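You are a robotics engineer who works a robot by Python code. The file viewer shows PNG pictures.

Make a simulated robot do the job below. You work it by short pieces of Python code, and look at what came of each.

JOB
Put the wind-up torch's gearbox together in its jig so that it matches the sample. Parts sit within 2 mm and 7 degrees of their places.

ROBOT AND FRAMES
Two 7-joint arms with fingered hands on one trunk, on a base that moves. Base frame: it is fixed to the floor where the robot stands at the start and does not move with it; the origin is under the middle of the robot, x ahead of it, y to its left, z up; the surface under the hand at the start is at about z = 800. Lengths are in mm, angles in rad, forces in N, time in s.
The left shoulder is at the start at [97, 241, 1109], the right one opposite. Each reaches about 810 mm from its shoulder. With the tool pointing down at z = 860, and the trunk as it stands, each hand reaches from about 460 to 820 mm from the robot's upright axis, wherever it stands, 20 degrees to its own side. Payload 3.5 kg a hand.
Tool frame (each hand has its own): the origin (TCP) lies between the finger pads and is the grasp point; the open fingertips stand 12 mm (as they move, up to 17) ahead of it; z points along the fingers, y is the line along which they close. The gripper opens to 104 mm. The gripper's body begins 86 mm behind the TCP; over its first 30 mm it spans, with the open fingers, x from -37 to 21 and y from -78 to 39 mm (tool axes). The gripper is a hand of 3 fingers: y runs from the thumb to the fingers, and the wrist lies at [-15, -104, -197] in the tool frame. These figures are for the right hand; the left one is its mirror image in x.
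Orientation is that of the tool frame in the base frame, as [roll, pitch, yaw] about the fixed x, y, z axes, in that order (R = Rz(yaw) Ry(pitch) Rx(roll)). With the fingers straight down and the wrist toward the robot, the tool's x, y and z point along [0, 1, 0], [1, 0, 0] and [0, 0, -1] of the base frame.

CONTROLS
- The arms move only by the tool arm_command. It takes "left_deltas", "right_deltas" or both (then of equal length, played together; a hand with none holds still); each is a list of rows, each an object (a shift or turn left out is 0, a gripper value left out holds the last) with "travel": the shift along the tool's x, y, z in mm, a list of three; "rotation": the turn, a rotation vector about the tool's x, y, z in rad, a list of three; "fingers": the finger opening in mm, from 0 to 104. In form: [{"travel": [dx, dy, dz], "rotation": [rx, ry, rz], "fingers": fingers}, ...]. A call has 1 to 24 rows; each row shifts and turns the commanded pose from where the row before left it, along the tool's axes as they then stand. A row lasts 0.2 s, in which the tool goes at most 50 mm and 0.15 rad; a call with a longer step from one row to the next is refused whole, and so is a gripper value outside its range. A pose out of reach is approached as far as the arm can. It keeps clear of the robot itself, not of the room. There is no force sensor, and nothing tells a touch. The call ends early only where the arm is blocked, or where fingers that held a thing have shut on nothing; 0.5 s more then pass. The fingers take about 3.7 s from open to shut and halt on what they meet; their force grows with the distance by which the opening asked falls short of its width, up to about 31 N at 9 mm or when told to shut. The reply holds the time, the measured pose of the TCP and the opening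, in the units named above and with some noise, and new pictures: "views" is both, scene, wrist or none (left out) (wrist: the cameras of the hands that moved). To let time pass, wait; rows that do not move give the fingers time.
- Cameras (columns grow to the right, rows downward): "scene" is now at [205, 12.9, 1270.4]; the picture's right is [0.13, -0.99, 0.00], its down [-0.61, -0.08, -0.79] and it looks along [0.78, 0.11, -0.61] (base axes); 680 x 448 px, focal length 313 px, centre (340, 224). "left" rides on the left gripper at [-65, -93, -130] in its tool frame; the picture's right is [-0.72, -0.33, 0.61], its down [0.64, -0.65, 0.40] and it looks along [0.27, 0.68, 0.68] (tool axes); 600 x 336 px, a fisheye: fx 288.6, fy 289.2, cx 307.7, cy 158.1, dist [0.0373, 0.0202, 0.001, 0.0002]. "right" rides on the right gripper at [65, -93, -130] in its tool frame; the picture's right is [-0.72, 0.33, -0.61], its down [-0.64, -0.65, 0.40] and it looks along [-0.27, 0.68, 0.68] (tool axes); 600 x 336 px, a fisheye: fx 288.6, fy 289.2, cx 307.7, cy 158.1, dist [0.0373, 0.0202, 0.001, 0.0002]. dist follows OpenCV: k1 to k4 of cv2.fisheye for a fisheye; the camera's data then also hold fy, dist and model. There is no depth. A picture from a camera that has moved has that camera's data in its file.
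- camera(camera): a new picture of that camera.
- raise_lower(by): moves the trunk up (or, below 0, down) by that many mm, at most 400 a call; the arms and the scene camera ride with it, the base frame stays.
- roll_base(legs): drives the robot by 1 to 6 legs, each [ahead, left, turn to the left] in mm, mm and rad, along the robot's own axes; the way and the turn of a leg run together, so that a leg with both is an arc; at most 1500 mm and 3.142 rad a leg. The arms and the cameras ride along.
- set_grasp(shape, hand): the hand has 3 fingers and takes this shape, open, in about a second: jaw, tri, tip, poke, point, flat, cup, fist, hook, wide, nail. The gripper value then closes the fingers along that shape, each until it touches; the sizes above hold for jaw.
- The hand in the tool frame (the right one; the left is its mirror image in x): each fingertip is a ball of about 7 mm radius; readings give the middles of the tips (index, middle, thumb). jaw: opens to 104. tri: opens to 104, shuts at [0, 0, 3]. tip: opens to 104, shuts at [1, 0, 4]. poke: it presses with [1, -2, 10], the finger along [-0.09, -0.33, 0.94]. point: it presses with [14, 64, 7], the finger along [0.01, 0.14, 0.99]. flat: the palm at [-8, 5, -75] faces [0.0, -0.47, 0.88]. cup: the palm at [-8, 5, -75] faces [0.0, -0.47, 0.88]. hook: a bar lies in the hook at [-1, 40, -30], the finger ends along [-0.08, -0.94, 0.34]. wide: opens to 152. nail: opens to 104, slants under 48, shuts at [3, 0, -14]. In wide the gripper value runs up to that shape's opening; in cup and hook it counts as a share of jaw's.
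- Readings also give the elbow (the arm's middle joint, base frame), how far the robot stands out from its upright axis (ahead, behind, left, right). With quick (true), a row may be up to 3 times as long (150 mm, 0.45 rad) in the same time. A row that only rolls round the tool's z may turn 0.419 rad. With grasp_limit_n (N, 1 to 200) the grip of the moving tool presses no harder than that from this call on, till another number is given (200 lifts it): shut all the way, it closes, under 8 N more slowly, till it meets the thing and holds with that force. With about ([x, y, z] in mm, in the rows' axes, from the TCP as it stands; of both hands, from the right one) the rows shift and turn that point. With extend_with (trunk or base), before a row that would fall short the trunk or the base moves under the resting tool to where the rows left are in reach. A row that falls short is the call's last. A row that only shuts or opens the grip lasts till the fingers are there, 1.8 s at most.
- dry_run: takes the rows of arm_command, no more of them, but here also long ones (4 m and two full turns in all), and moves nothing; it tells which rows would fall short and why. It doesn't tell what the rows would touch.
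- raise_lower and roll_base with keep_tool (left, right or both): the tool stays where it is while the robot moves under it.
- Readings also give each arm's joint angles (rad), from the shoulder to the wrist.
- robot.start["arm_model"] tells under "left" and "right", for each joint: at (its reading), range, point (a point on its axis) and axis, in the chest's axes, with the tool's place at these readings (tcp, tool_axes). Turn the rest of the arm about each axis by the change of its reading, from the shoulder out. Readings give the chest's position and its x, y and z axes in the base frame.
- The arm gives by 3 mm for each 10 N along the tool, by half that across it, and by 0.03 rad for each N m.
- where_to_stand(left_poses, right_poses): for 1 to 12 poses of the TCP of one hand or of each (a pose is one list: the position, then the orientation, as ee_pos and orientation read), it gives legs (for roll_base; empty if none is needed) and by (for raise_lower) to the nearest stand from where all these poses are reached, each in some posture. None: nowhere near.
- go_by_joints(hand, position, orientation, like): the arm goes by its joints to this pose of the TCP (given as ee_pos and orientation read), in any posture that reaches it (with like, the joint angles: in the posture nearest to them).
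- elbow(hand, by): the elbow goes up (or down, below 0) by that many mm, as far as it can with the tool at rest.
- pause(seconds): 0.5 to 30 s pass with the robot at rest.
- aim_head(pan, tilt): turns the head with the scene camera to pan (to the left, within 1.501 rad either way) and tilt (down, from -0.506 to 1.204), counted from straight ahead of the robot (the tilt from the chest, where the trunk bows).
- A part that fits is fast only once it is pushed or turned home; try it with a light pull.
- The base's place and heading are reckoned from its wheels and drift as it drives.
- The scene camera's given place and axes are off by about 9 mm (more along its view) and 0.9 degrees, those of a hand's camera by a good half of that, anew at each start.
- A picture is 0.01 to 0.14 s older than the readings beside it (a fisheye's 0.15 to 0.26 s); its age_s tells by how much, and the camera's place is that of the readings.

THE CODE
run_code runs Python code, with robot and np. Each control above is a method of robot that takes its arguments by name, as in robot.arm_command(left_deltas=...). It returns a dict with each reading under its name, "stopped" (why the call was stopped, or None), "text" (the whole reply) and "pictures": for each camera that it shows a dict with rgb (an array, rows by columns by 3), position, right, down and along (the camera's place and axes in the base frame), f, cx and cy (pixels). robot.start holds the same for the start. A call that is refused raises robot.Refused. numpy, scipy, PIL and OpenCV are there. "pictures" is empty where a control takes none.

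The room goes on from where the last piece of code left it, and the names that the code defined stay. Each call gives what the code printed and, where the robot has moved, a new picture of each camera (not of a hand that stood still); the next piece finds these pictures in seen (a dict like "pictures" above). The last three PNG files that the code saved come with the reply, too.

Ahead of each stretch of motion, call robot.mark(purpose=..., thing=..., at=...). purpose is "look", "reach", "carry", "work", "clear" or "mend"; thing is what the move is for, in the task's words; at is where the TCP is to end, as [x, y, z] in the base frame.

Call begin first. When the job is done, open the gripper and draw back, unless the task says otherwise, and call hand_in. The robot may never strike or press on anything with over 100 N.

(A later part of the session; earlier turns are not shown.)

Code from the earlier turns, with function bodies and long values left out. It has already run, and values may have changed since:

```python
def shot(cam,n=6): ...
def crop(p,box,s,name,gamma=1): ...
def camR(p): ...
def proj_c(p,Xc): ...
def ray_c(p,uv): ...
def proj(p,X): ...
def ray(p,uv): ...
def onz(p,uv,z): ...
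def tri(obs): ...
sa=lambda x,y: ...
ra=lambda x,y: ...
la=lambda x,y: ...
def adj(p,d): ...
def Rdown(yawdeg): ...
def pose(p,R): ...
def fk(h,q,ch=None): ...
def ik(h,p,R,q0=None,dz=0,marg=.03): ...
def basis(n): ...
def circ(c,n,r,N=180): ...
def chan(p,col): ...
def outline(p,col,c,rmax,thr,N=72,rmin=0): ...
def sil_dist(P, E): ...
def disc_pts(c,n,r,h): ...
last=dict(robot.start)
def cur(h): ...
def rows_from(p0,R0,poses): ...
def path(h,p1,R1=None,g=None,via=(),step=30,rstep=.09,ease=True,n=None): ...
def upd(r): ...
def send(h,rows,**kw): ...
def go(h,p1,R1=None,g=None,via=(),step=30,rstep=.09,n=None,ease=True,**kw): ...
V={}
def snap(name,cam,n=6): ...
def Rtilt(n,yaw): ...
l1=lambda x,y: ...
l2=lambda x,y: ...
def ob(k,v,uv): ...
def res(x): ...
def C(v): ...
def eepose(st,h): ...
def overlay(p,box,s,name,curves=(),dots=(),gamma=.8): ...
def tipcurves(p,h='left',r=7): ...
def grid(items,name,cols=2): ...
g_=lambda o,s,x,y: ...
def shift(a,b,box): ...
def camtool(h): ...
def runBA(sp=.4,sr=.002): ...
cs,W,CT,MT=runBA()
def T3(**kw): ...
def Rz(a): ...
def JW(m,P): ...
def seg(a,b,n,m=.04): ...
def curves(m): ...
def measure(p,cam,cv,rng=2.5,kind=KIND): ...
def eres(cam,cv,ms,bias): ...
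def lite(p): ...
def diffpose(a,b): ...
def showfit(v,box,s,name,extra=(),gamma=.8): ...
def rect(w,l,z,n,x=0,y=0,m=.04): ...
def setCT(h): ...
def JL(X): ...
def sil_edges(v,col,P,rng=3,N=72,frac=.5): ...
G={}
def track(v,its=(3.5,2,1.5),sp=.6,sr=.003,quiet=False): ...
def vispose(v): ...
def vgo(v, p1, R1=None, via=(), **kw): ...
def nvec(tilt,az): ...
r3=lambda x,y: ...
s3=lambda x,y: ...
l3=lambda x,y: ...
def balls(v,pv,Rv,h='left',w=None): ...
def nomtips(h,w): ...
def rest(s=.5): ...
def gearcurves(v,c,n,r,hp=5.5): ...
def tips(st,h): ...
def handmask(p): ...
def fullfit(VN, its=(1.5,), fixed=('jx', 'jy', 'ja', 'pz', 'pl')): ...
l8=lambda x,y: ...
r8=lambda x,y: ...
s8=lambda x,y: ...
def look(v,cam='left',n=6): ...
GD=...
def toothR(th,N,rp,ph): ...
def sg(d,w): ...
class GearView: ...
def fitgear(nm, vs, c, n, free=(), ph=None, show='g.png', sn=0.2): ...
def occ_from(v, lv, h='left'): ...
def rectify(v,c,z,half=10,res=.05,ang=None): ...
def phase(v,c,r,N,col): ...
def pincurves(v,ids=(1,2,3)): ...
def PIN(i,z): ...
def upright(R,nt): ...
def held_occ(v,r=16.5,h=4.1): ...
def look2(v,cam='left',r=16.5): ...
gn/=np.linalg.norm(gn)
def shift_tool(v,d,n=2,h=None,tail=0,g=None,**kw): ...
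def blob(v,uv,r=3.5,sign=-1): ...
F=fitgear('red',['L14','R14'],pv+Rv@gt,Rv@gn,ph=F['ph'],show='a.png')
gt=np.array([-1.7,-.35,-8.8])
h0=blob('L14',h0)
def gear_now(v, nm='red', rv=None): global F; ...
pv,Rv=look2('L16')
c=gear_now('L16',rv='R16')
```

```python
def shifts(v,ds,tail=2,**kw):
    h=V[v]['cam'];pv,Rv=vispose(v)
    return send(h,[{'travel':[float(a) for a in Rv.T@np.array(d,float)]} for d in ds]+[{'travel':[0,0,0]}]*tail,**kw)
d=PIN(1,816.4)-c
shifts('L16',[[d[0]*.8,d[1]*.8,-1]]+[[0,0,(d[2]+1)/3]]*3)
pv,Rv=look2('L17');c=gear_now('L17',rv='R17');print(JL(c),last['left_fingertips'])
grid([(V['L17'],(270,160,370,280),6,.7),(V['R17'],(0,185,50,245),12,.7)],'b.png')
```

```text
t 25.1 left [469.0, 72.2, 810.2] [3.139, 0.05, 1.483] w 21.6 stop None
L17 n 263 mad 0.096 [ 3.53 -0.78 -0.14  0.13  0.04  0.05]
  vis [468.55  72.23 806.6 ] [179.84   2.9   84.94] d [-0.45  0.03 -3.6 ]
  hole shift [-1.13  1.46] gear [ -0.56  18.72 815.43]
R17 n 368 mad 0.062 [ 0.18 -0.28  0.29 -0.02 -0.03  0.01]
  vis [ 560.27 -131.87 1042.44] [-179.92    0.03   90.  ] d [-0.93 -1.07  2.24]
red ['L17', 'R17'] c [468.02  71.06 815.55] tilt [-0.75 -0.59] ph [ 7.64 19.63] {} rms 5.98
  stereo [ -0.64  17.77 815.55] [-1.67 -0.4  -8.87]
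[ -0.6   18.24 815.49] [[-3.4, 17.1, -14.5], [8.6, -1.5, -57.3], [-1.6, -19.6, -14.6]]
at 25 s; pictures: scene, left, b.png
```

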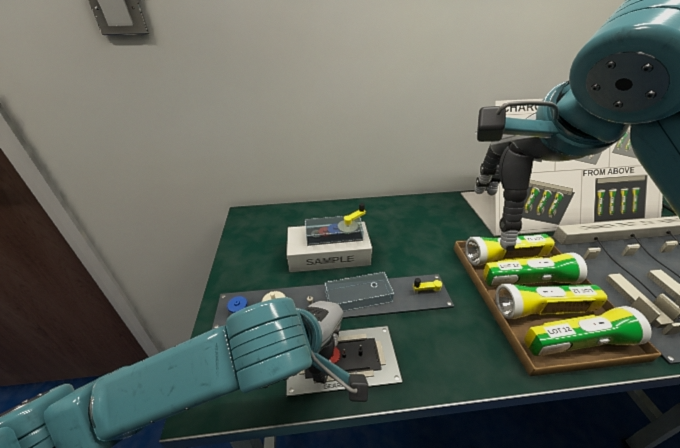

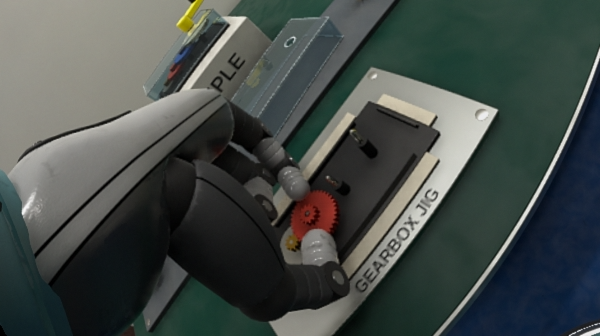

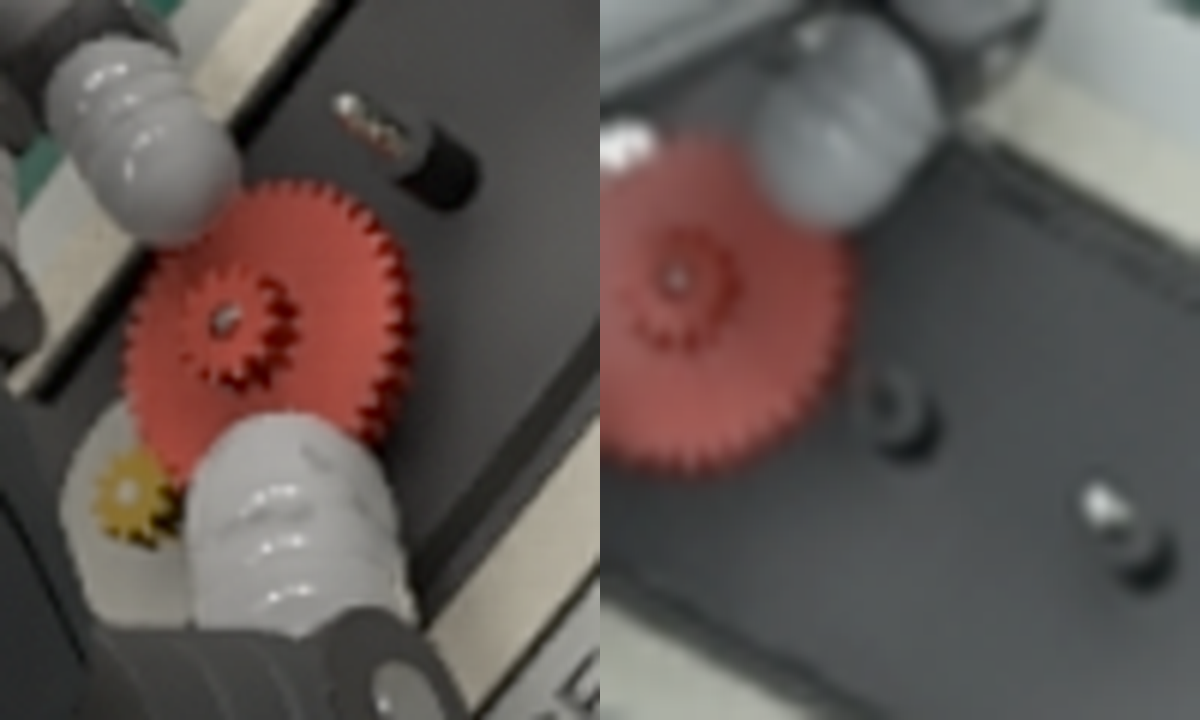

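```python
robot.mark(purpose='work',thing='red gear',at=[float(v) for v in pv+[.5,0,-1.5]])
shifts('L17',[[.5,.1,-.8],[0,0,-.8]])
pv,Rv=look2('L18');look('R18','right');occ_from('R18','L18');F=fitgear('red',['L18','R18'],pv+Rv@gt,Rv@gn,ph=F['ph'],show=None);print(JL(F['c']),Rv.T@(F['c']-pv),last['left_fingertips'])
grid([(V['L18'],(270,160,370,280),6,.7),(V['R18'],(0,185,50,245),12,.7)],'b.png')
```

```text
t 26.0 left [470.6, 73.9, 810.0] [3.137, 0.05, 1.482] w 22.0 stop None
L18 n 268 mad 0.107 [ 2.62 -1.18 -0.69  0.11  0.   -0.01]
  vis [469.53  72.28 806.29] [179.71   2.99  84.93] d [-1.07 -1.62 -3.71]
R18 n 368 mad 0.063 [ 0.35 -0.42  0.17 -0.04 -0.03 -0.01]
  vis [ 560.05 -131.78 1042.79] [-179.92    0.05   90.01] d [-0.85 -0.98  2.49]
red ['L18', 'R18'] c [468.98  71.1  815.41] tilt [-1.48 -0.44] ph [ 7.22 18.99] {} rms 6.04
[  0.3   17.57 815.41] [-1.69 -0.4  -9.04] [[-3.4, 17.1, -14.5], [8.6, -1.5, -57.3], [-1.6, -19.6, -14.6]]
at 26 s; pictures: scene, b.png
```

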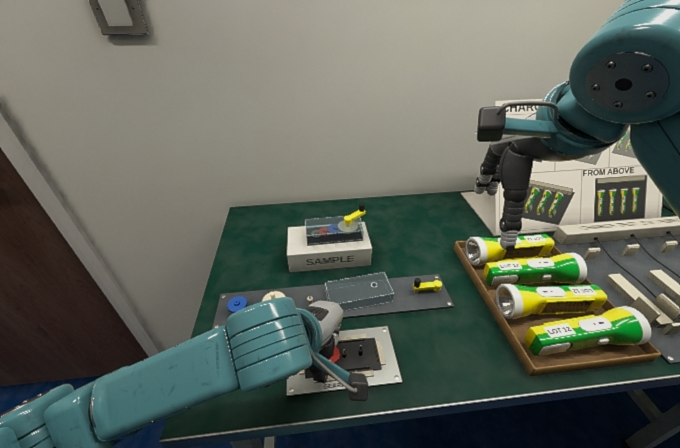

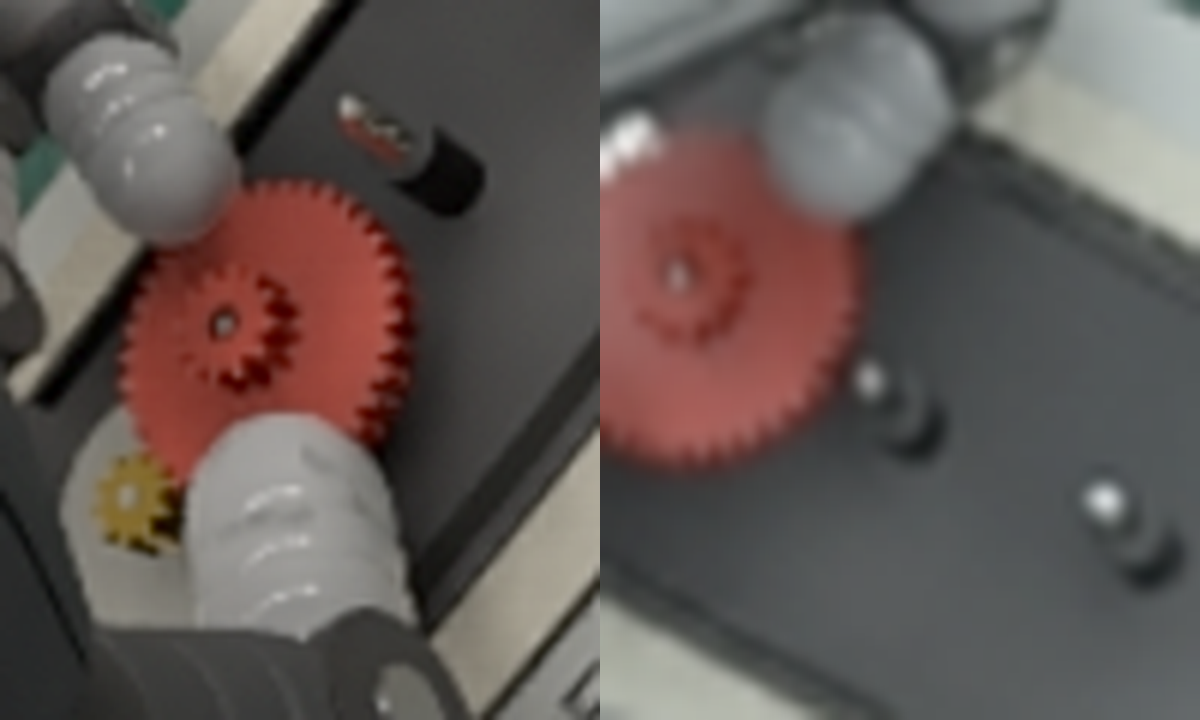

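```python
robot.mark(purpose='clear',thing='red gear',at=[float(v) for v in pv+[5,15,45]])
send('left',[{'travel':[0,0,-1],'fingers':38},{'fingers':38}]+[{'travel':[float(a) for a in Rv.T@np.array(d,float)]} for d in([0,0,5],[0,0,10],[1,3,14],[4,12,15])])
pv,Rv=look('L19');look('R19','right');F=fitgear('red',['L19','R19'],F['c'],[0,0,1],ph=F['ph'],show=None);print(JL(F['c']));Fred=F
q=proj(cs['L19'],F['c'])[0].astype(int)
grid([(V['L19'],(q[0]-50,q[1]-60,q[0]+50,q[1]+60),6,.7),(V['R19'],(0,185,50,245),12,.7)],'b.png')
for N in(41,42,43):
    GD['blue'].update(N=N,rp=16.9,h=4.1,hp=4.58,rh=1.66);Fb=fitgear('blue',['L1','L0','S0'],G['blue'][:3]+[0,0,1],[0,0,1],free=('rp',),show=None,sn=1e-4);print(N,Fb['cost'])
```

```text
t 27.7 left [474.8, 89.3, 853.5] [3.137, 0.05, 1.482] w 37.6 stop None
L19 n 340 mad 0.117 [ 4.15 -1.41  1.91  0.15 -0.04 -0.17]
  vis [474.25  86.76 848.21] [179.71   3.08  84.98] d [-0.55 -2.54 -5.29]
R19 n 391 mad 0.062 [ 0.23 -0.41  0.42 -0.02 -0.03  0.  ]
  vis [ 560.38 -131.84 1042.44] [-179.92    0.03   90.01] d [-0.72 -1.04  2.24]
red ['L19', 'R19'] c [468.76  71.1  815.47] tilt [-1.17 -0.65] ph [ 6.27 18.46] {} rms 4.26
[  0.08  17.62 815.47]
blue ['L1', 'L0', 'S0'] c [542.26 253.67 815.61] tilt [0. 0.] ph [ 5.82 17.33] {'rp': np.float64(17.13)} rms 2.10
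41 615.446269825444
blue ['L1', 'L0', 'S0'] c [542.26 253.66 815.67] tilt [0. 0.] ph [ 2.51 16.82] {'rp': np.float64(17.16)} rms 2.08
42 597.0463382335245
blue ['L1', 'L0', 'S0'] c [542.27 253.66 815.76] tilt [0. 0.] ph [ 7.51 15.74] {'rp': np.float64(17.17)} rms 2.18
43 637.6923289112175
at 28 s; pictures: scene, left, b.png
```

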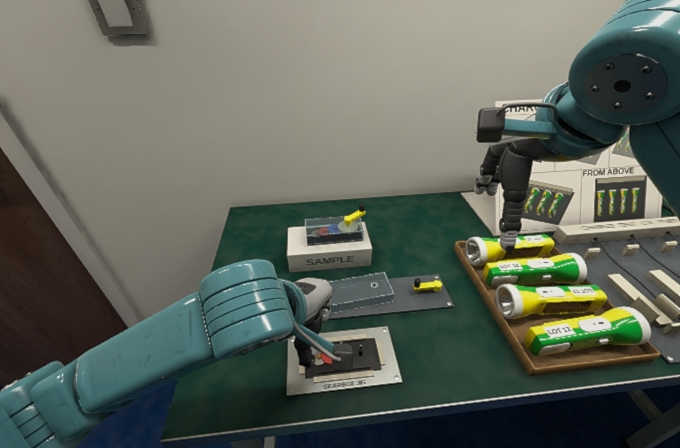

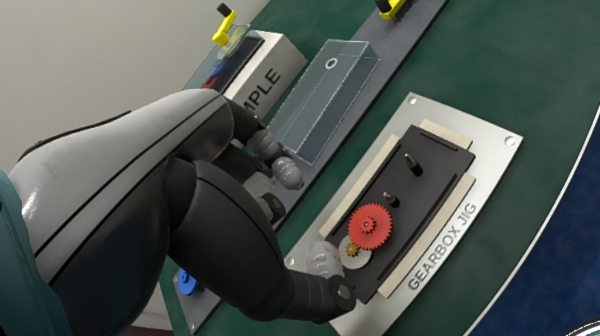

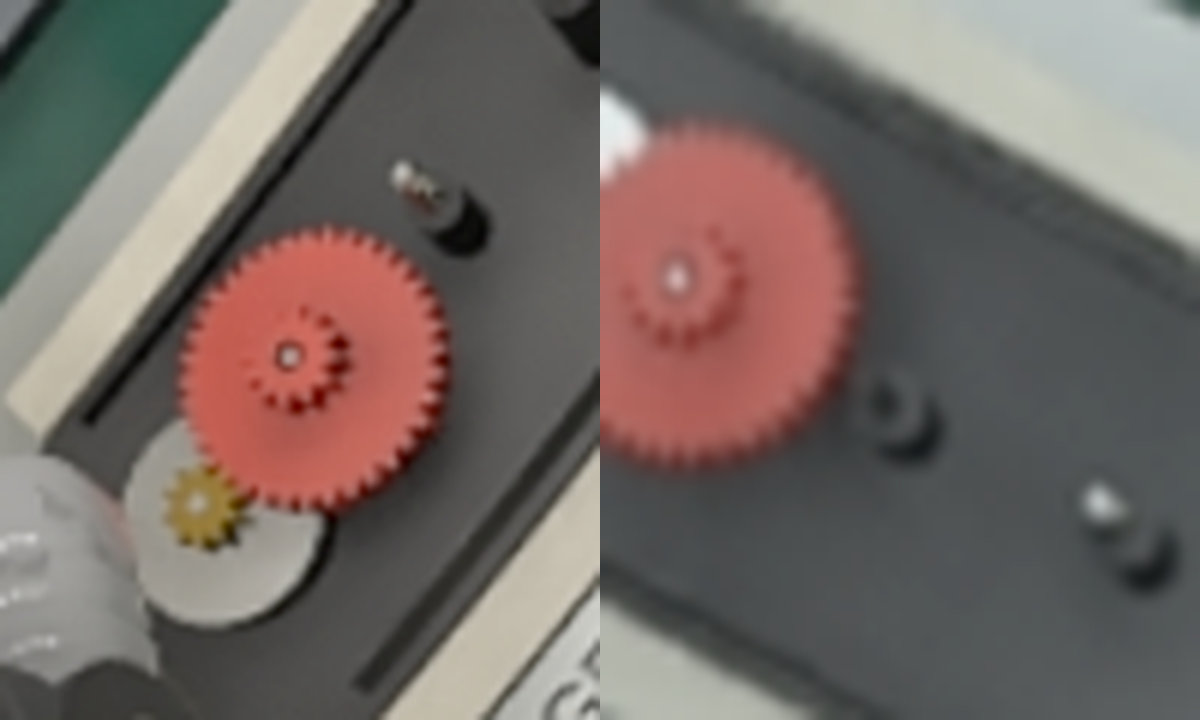

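```python
def go(h,p1,R1=None,g=None,via=(),step=30,rstep=.09,n=None,ease=True,tail=0,**kw):
    return send(h,path(h,np.array(p1,float),R1,g,via,step,rstep,ease,n)+[{'travel':[0,0,0]}]*tail,**kw)
GD['blue'].update(N=42,rp=16.95)
cb=np.array([542.26,253.66,815.7]);Rb=Rdown(95);gb=np.array([2.5,0.,1.5])  # upper face 1.5 mm ahead of the TCP
pb=cb-Rb@gb
robot.mark(purpose='reach',thing='blue gear',at=[float(v) for v in pb])
vgo('L19',pb+[-3,-8,48],Rb,via=[pv+[20,60,20]],step=28)
r=robot.set_grasp(shape='jaw',hand='left');upd(r)
pv,Rv=look('L20')
vgo('L20',pb+[0,0,15],Rb,g=46,via=[pb+[0,0,35]],n=8,tail=2)
pv,Rv=look('L21');look('S21','scene')
for N in(42,):
    Fb=fitgear('blue',['L1','L20','L21'],cb,[0,0,1],free=('rp','h','hp'),show='a.png');print(N,Fb['cost'])
showfit('L21',(230,0,600,336),3,'b.png')
```

```text
t 29.5 left [538.9, 246.5, 869.5] [-3.139, 0.0, 1.656] w 37.6 stop None
L20 n 177 mad 0.081 [ 0.46  0.6   2.33  0.22  0.07 -0.12]
  vis [540.49 245.91 865.29] [-179.96    0.25   94.84] d [ 1.59 -0.09 -4.41]
t 33.3 left [542.8, 250.8, 835.8] [-3.14, 0.0, 1.666] w 46.5 stop None
L21 n 117 mad 0.100 [ 1.65  0.14  2.35  0.17  0.09 -0.15]
  vis [543.64 251.01 832.45] [-179.95    0.23   95.35] d [ 0.84  0.21 -3.35]
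S21 n 461 mad 0.112 [-0.42 -0.8  -0.03 -0.06  0.05 -0.02]
blue ['L1', 'L20', 'L21'] c [542.49 253.66 815.44] tilt [0.07 0.05] ph [ 2.52 17.87] {'rp': np.float64(17.0), 'h': np.float64(4.7), 'hp': np.float64(4.69)} rms 2.21
42 1670.8007122129457
at 33 s; pictures: scene, left, a.png, b.png
```

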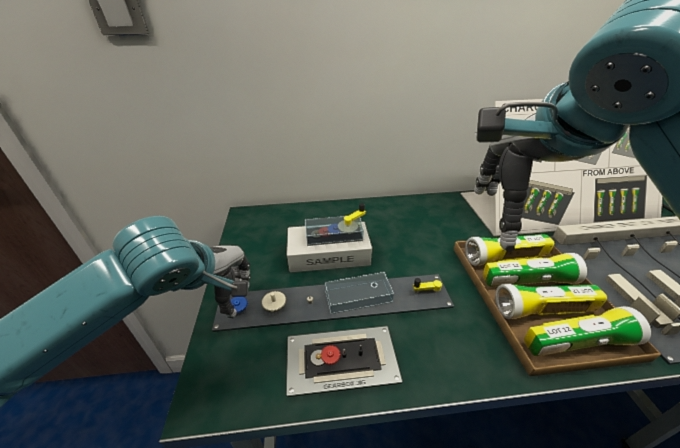

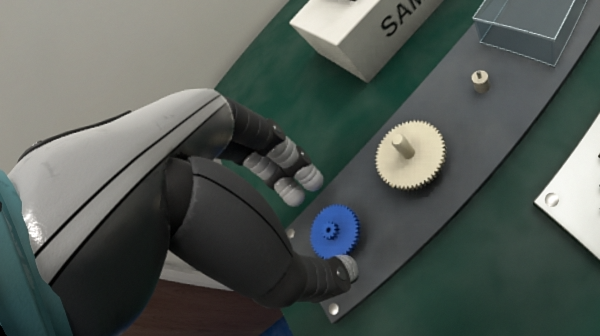

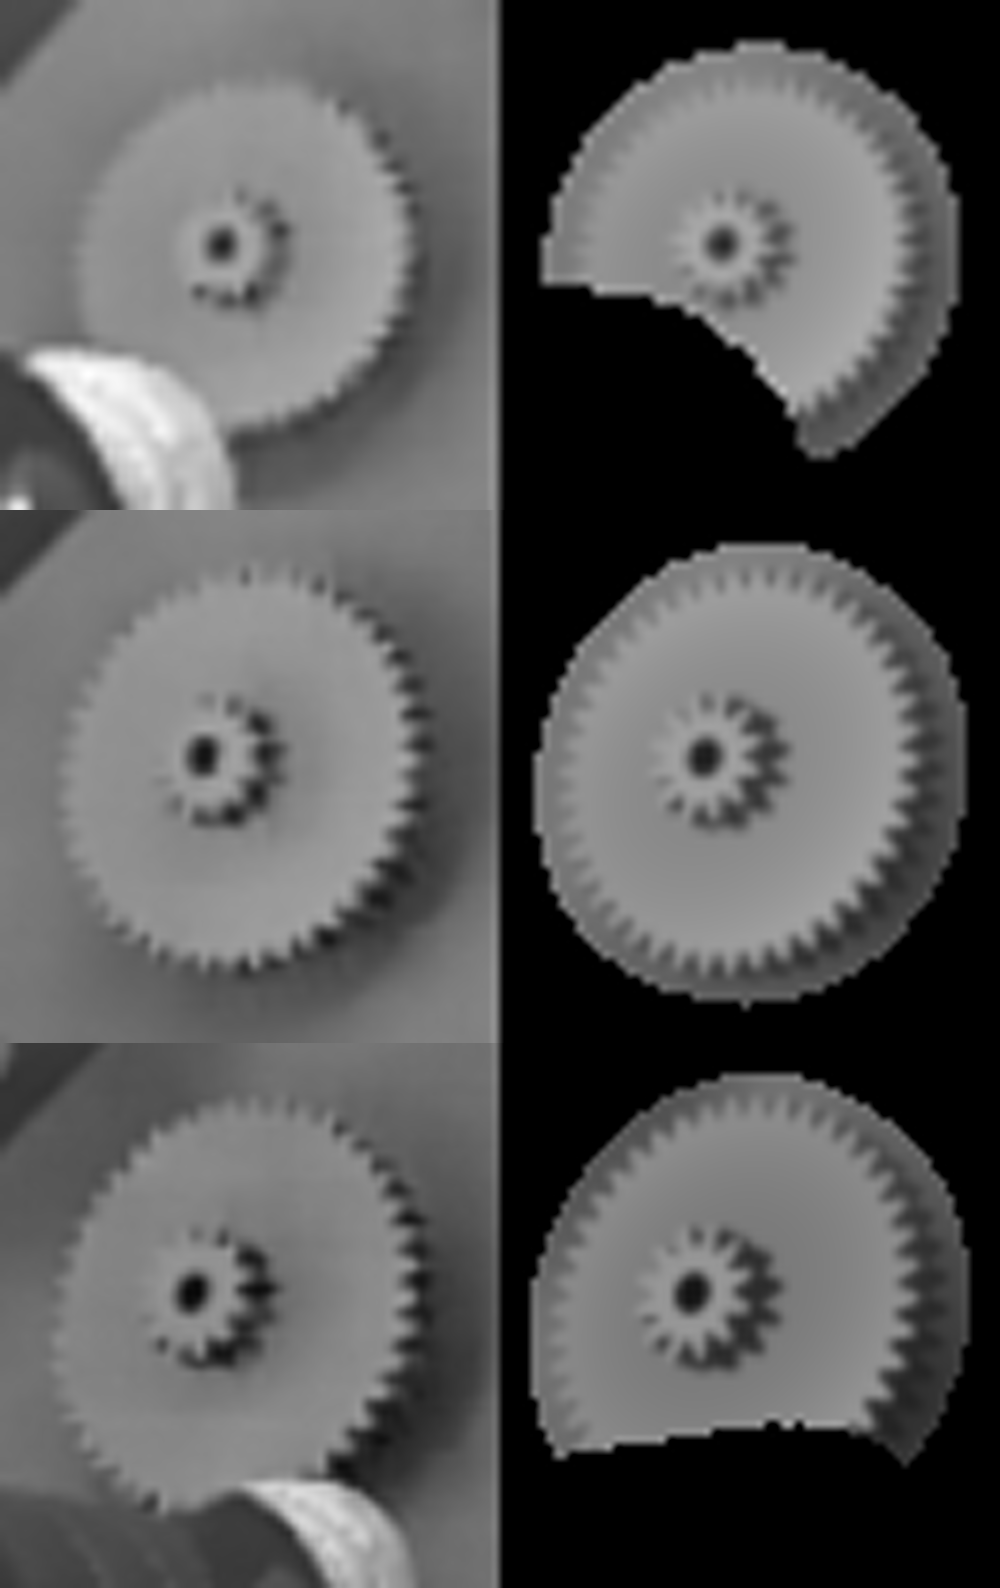

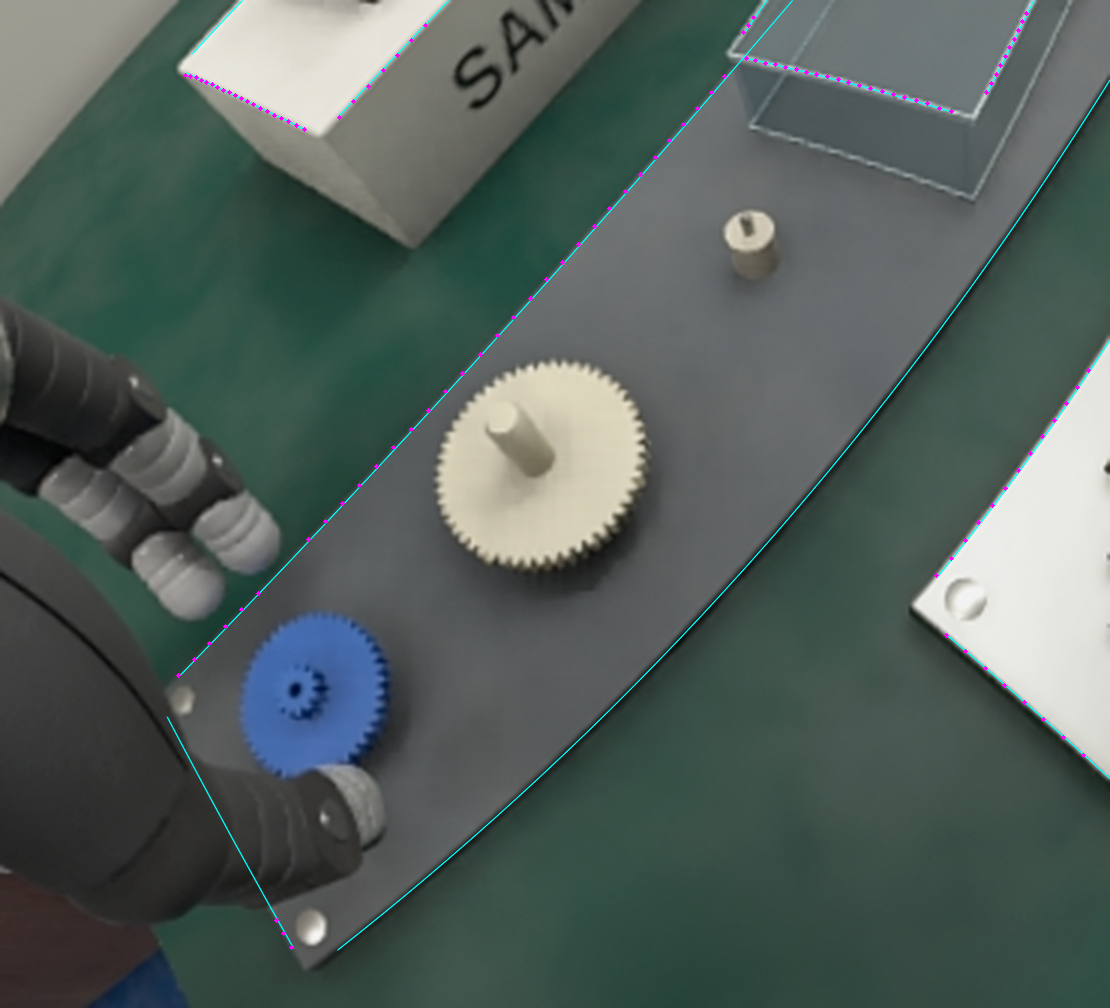

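```python
GD['blue'].update(rp=16.98,h=4.2,hp=4.62);cb=np.array([542.42,253.66,815.55]);pb=cb-Rv@gb
d=pb-pv;shifts('L21',[[d[0]*.6,d[1]*.6,d[2]*.3],[d[0]*.4,d[1]*.4,d[2]*.35],[0,0,d[2]*.25],[0,0,d[2]*.1]])
pv,Rv=look('L22');Fb=fitgear('blue',['L22'],cb,[0,0,1],ph=Fb['ph'],show=None,sn=1e-3);print(Rv.T@(Fb['c']-pv),Rv.T@(cb-pv),last['left_fingertips'])
```

```text
t 34.6 left [539.2, 250.4, 822.4] [-3.14, 0.0, 1.666] w 46.5 stop None
L22 n 84 mad 0.086 [ 2.51 -0.03  2.24  0.22  0.12 -0.07]
  vis [541.02 250.54 817.47] [179.98   0.25  95.36] d [ 1.82  0.14 -4.93]
blue ['L22'] c [542.32 253.51 815.71] tilt [-0.11  0.18] ph [ 2.32 17.57] {} rms 2.40
[2.84 1.57 1.75] [2.98 1.69 1.91] [[-6.5, 29.8, 4.3], [10.4, 30.0, 3.3], [-0.1, -31.0, 3.0]]
at 35 s; pictures: scene, left
```

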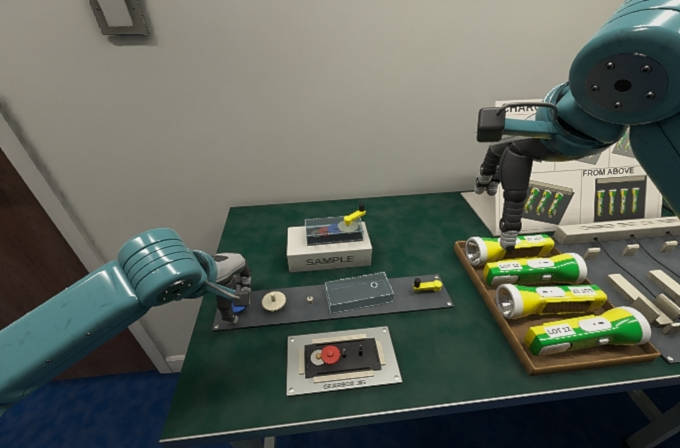

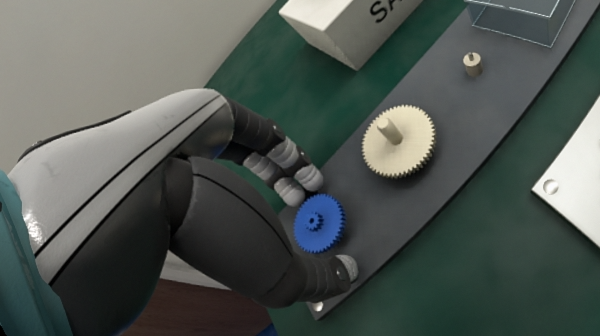

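```python
r=send('left',[{'travel':[.4,.6,.3],'fingers':40},{'fingers':0},{'fingers':0}],grasp_limit_n=7);print(r['left_fingertips'])
pv,Rv=look('L23');Fb=fitgear('blue',['L23'],cb,[0,0,1],show=None);print(Rv.T@(Fb['c']-pv))
if r['stopped'] is None and 27<r['left_gripper_width']<37 and np.degrees(np.hypot(*Fb['n'][:2]))<6:
    robot.mark(purpose='carry',thing='blue gear',at=[float(v) for v in PIN(2,822)])
    r=send('left',[{'travel':[0,0,-3]},{'travel':[0,0,-6]},{'travel':[0,0,-10]},{'travel':[0,-2,-12]}])
    pv,Rv=look('L24');gt=np.array(vispose('L23')[1].T@(Fb['c']-vispose('L23')[0]))
    F=fitgear('blue',['L24'],pv+Rv@gt,Fb['n'],ph=Fb['ph'],show='a.png');print(Rv.T@(F['c']-pv),Rv.T@F['n'],r['left_fingertips'])
```

```text
t 36.9 left [541.4, 250.7, 821.6] [-3.14, 0.0, 1.666] w 26.4 stop None
[[-6.2, 19.7, 3.6], [11.5, 19.5, 4.5], [0.0, -20.1, 2.9]]
L23 n 84 mad 0.083 [ 1.27  0.06  2.2   0.23  0.01 -0.03]
  vis [541.82 251.49 817.4 ] [179.95   0.2   95.35] d [ 0.42  0.79 -4.2 ]
blue ['L23'] c [542.6  254.02 814.96] tilt [ 0.12 -0.62] ph [ 5.99 21.37] {} rms 2.29
[2.46 1.   2.43]
at 37 s; pictures: scene, left
```

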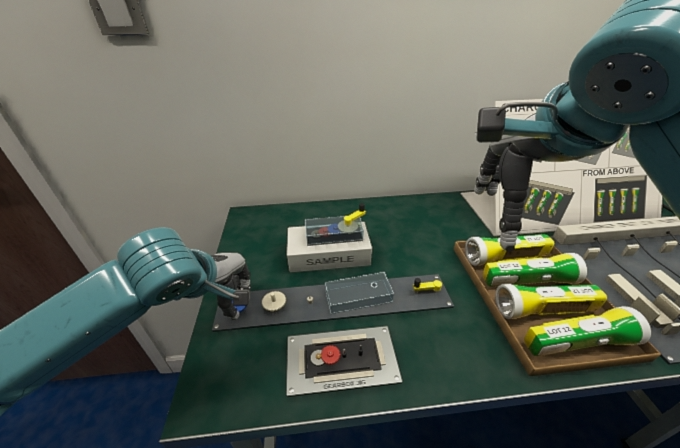

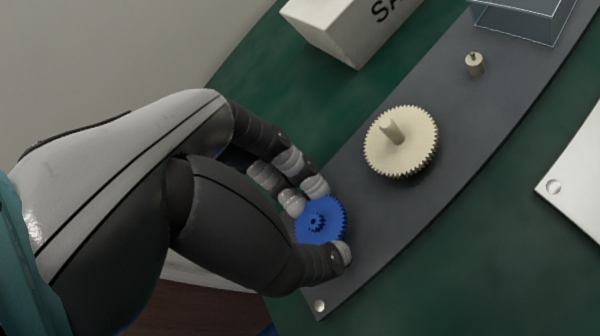

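```python
robot.mark(purpose='carry',thing='blue gear',at=[float(v) for v in PIN(2,822)])
r=send('left',[{'travel':[0,0,-3]},{'travel':[0,0,-6]},{'travel':[0,0,-10]},{'travel':[0,-2,-12]}])
pv,Rv=look('L24');gt=np.array(vispose('L23')[1].T@(Fb['c']-vispose('L23')[0]))
F=fitgear('blue',['L24'],pv+Rv@gt,Fb['n'],ph=Fb['ph'],show='a.png');print(Rv.T@(F['c']-pv),Rv.T@F['n'],r['left_fingertips'])
crop(V['L24'],(265,160,375,285),8,'b.png',.8)
```

```text
t 38.1 left [540.9, 252.1, 854.6] [-3.141, 0.0, 1.666] w 26.9 stop None
L24 n 130 mad 0.096 [ 2.81  1.07  3.27  0.2   0.23 -0.13]
  vis [540.19 252.18 845.4 ] [179.97   0.32  95.27] d [-0.71  0.08 -9.2 ]
blue ['L24'] c [541.38 255.46 842.51] tilt [1.21 0.14] ph [ 6.8  21.62] {} rms 3.06
[3.17 1.48 2.87] [-0.01  0.02 -1.  ] [[-6.2, 19.7, 3.6], [11.5, 19.5, 4.5], [0.0, -20.1, 2.9]]
at 38 s; pictures: scene, left, a.png, b.png
```

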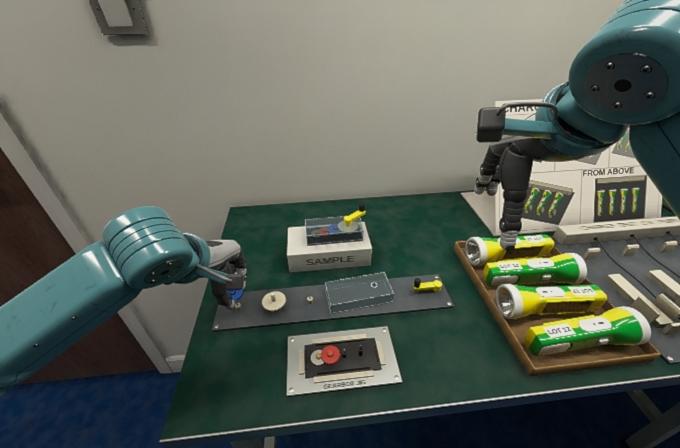

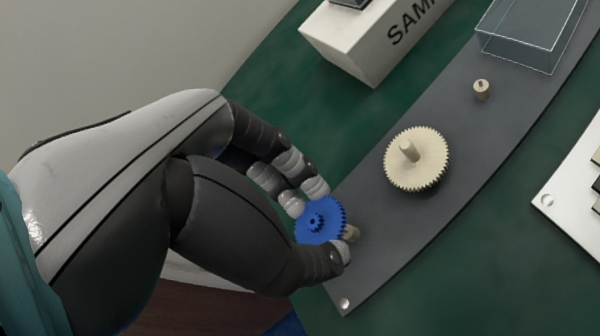

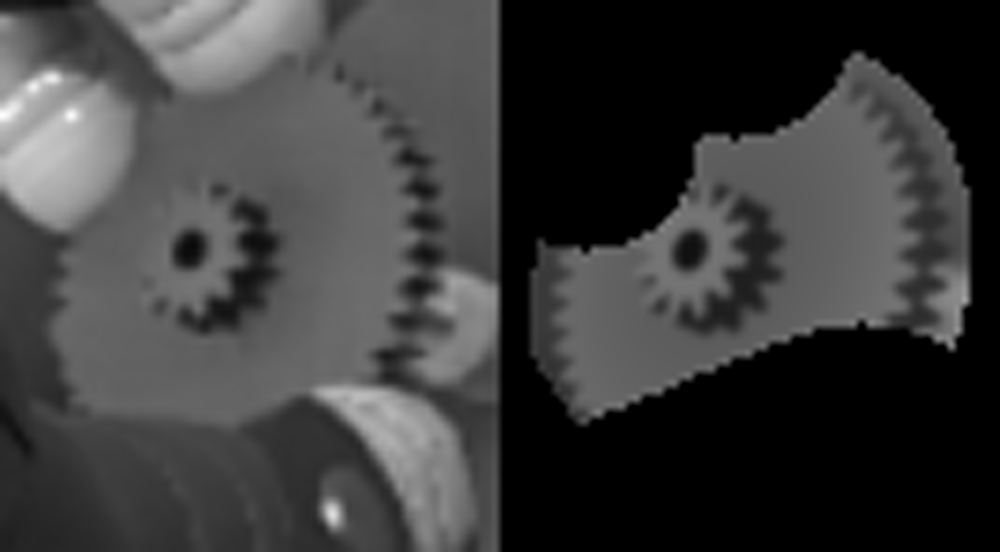

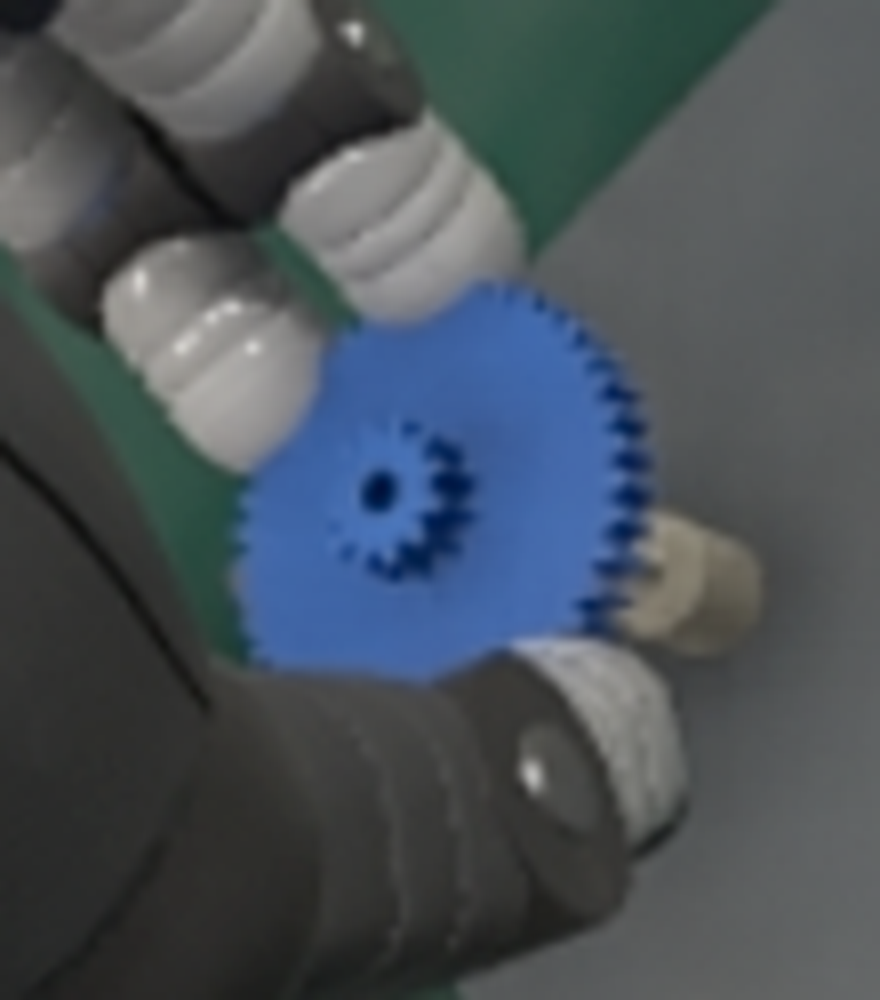

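```python
h0=blob('L24',g_((265,160),8,379,490));print(h0,blob('L23',h0))
gn=Rv.T@F['n']*.6+.4*vispose('L23')[1].T@Fb['n'];gn/=np.linalg.norm(gn)
gt=onz(CT['left'],h0,2.1-4.62)[0]-gn*4.62;print(gt)
Rp=upright(Rdown(93.3),gn);pt=PIN(2,825.4+7+4.2)-Rp@gt;lag=np.array([-.4,-.7,2.9])
vgo('L24',pt-lag,Rp,via=[pv+[-35,-25,25],pt+[5,25,30]],step=22,tail=2)
pv,Rv=look2('L25',r=19);F['ph']=(F['ph'][0]-np.radians(2),F['ph'][1]-np.radians(2));c=gear_now('L25','blue','R25');print(JL(c))
grid([(V['L25'],(270,160,380,280),6,.7),(V['R25'],(0,185,55,245),12,.7)],'b.png')
```

```text
[311.96 220.99] [312.75 220.96]
[2.78 1.07 2.1 ]
t 40.9 left [472.6, 46.3, 839.1] [3.13, -0.003, 1.626] w 27.1 stop None
L25 n 247 mad 0.100 [ 4.12  1.79 -0.04  0.17 -0.11  0.01]
  vis [471.92  46.   836.51] [179.22  -0.19  93.12] d [-0.68 -0.3  -2.59]
  hole shift [-0.18  0.16] gear [ -1.39  -4.82 834.43]
R25 n 356 mad 0.053 [ 0.15 -0.37  0.21 -0.03 -0.02 -0.  ]
  vis [ 560.28 -131.79 1042.53] [-179.92    0.05   90.01] d [-0.82 -0.99  2.33]
blue ['L25', 'R25'] c [472.59  48.65 834.71] tilt [0.52 1.35] ph [ 4.58 19.52] {} rms 4.66
  stereo [ -1.73  -5.08 834.71] [2.61 0.79 1.82]
[ -1.56  -4.95 834.57]
at 41 s; pictures: scene, left, b.png
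```

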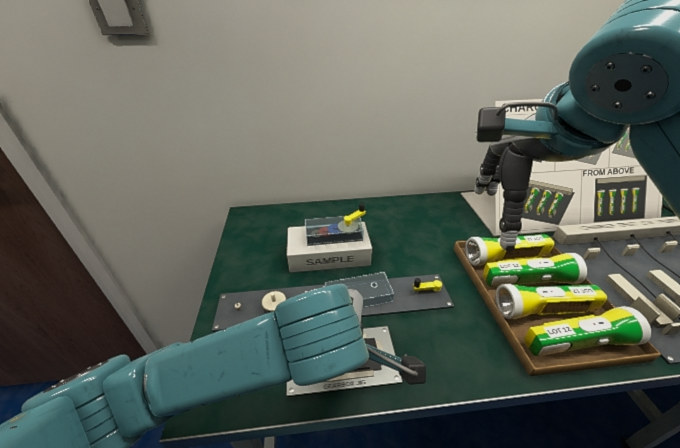

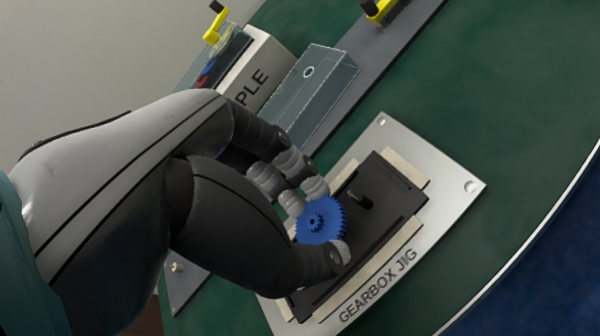

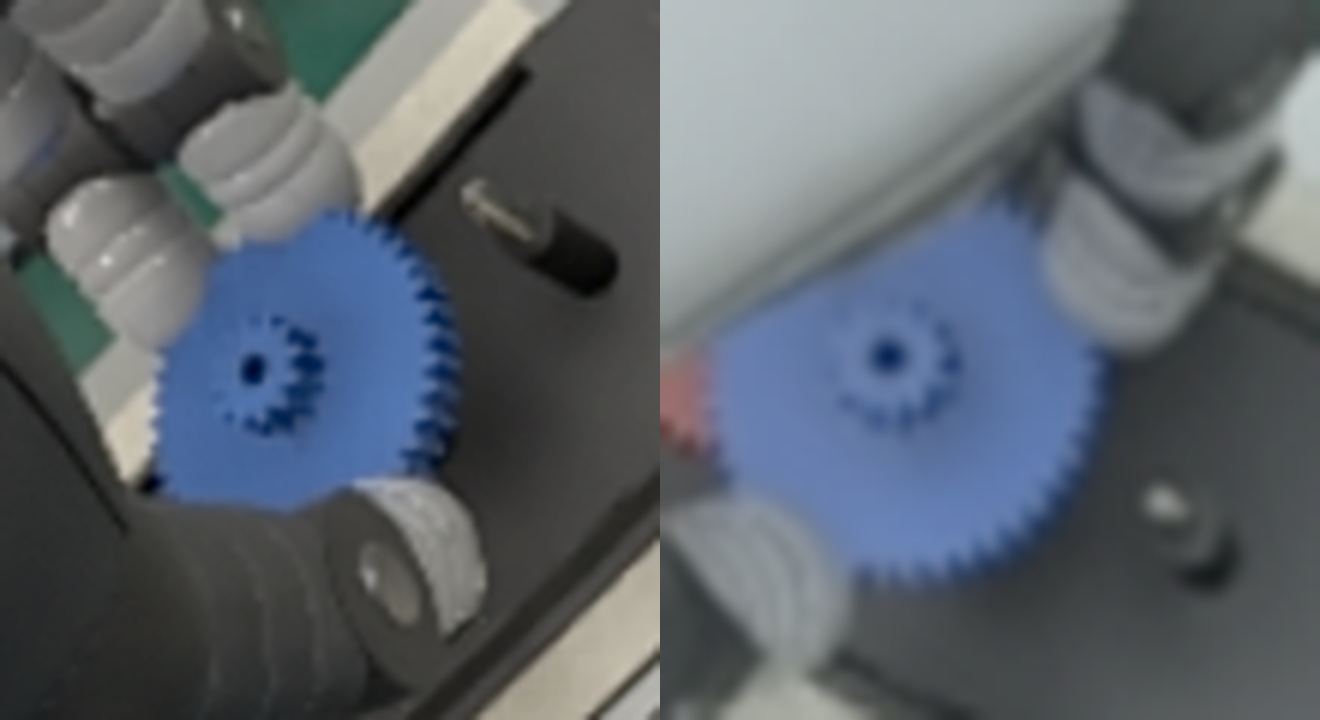

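```python
h0=blob('L25',h0);gt=onz(CT['left'],h0,1.9-4.62)[0]-gn*4.62;print(gt);c=pv+Rv@gt
d=PIN(2,831)-c
shifts('L25',[[d[0]*.6,d[1]*.6,d[2]*.3],[d[0]*.25,d[1]*.25,d[2]*.4],[0,0,d[2]*.3]])
pv,Rv=look2('L26',r=19);c=gear_now('L26','blue','R26');print(JL(c))
```

```text
[2.82 0.93 1.9 ]
t 42.0 left [474.0, 48.4, 838.1] [3.13, -0.002, 1.626] w 27.1 stop None
L26 n 242 mad 0.097 [ 4.09 -0.13  1.61  0.02 -0.11 -0.02]
  vis [473.62  46.47 834.32] [179.24  -0.15  93.05] d [-0.38 -1.93 -3.78]
  hole shift [-0.    0.01] gear [  0.22  -4.85 832.44]
R26 n 354 mad 0.062 [ 0.29 -0.33  0.27 -0.04 -0.04  0.  ]
  vis [ 560.29 -131.93 1042.52] [-179.91    0.04   90.  ] d [-0.91 -1.13  2.32]
blue ['L26', 'R26'] c [474.16  49.   832.73] tilt [0.63 1.51] ph [ 4.44 19.54] {} rms 4.42
  stereo [ -0.12  -5.12 832.73] [2.5  0.65 1.61]
[  0.05  -4.99 832.59]
at 42 s; pictures: scene
```

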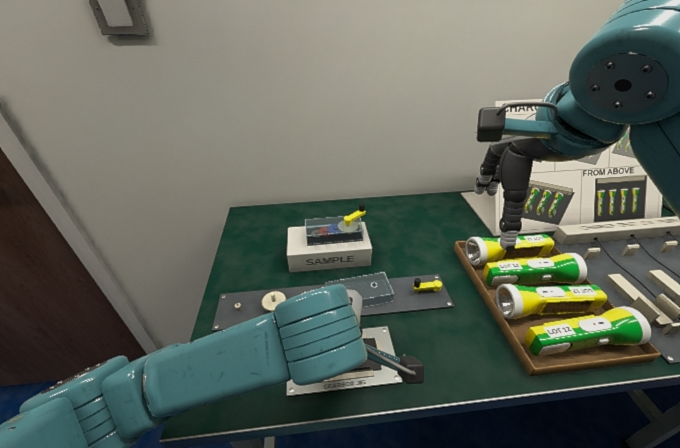

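```python
d=PIN(2,829.6)-c
shifts('L26',[[d[0]*.8,d[1]*.8,d[2]*.4],[0,0,d[2]*.6]])
pv,Rv=look2('L27',r=19);c=gear_now('L27','blue','R27');print(JL(c))
```

```text
t 42.9 left [475.5, 48.5, 834.0] [3.13, -0.002, 1.626] w 27.1 stop None
L27 n 242 mad 0.100 [ 2.03 -0.55  0.15  0.07 -0.01  0.06]
  vis [473.49  47.12 830.91] [179.26  -0.12  93.04] d [-2.01 -1.38 -3.09]
  hole shift [0.   0.01] gear [  0.25  -4.19 829.03]
R27 n 358 mad 0.071 [ 0.29 -0.26  0.33 -0.02 -0.03  0.01]
  vis [ 560.23 -131.86 1042.48] [-179.92    0.03   90.01] d [-0.87 -1.16  2.28]
blue ['L27', 'R27'] c [474.1   49.74 829.22] tilt [0.59 1.24] ph [ 4.54 19.54] {} rms 4.19
  stereo [  0.    -4.39 829.22] [2.57 0.73 1.71]
[  0.12  -4.29 829.12]
at 43 s; pictures: scene, left
```

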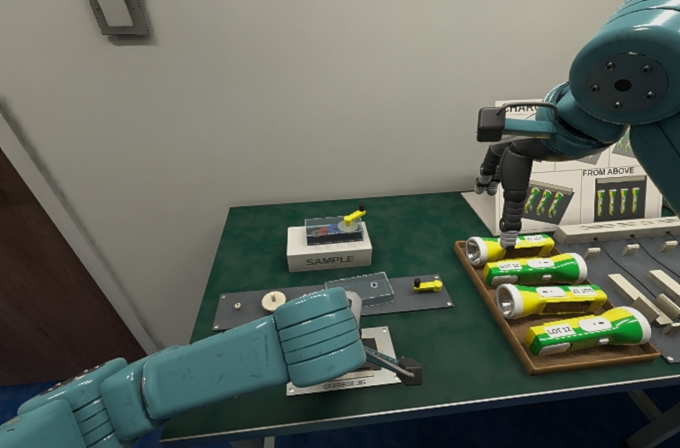

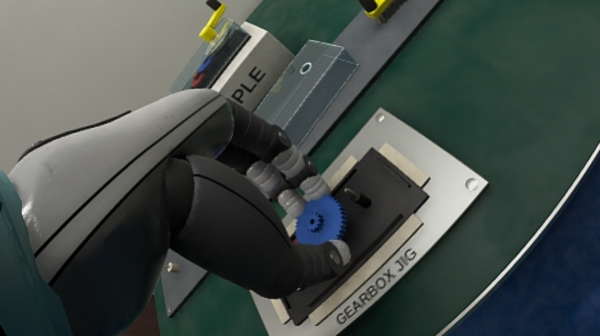

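```python
d=PIN(2,819.5)-c
shifts('L27',[[d[0]*.6,d[1]*.6,-1.2]]+[[0,0,(d[2]+1.2)/5]]*5)
pv,Rv=look2('L28',r=19);look('R28','right');occ_from('R28','L28');F=fitgear('blue',['L28','R28'],pv+Rv@gt,Rv@gn,ph=F['ph'],show=None);print(JL(F['c']),Rv.T@(F['c']-pv),last['left_fingertips'])
grid([(V['L28'],(270,160,380,280),6,.7),(V['R28'],(0,185,55,245),12,.7)],'b.png')
```

```text
t 44.6 left [473.6, 47.8, 824.8] [3.13, -0.002, 1.626] w 27.1 stop None
L28 n 244 mad 0.097 [ 3.91  0.18  0.62  0.04 -0.08  0.02]
  vis [472.78  47.12 821.78] [179.24  -0.15  93.06] d [-0.82 -0.68 -3.02]
R28 n 350 mad 0.064 [ 0.18 -0.33  0.26 -0.02 -0.02  0.01]
  vis [ 560.21 -131.84 1042.5 ] [-179.93    0.04   90.  ] d [-0.89 -1.04  2.3 ]
blue ['L28', 'R28'] c [473.42  49.63 820.26] tilt [-0.01  1.03] ph [ 4.24 19.  ] {} rms 3.66
[ -0.68  -4.33 820.26] [2.46 0.75 1.54] [[-6.2, 19.7, 3.6], [11.5, 19.5, 4.5], [0.0, -20.1, 2.9]]
at 45 s; pictures: scene, left, b.png
```

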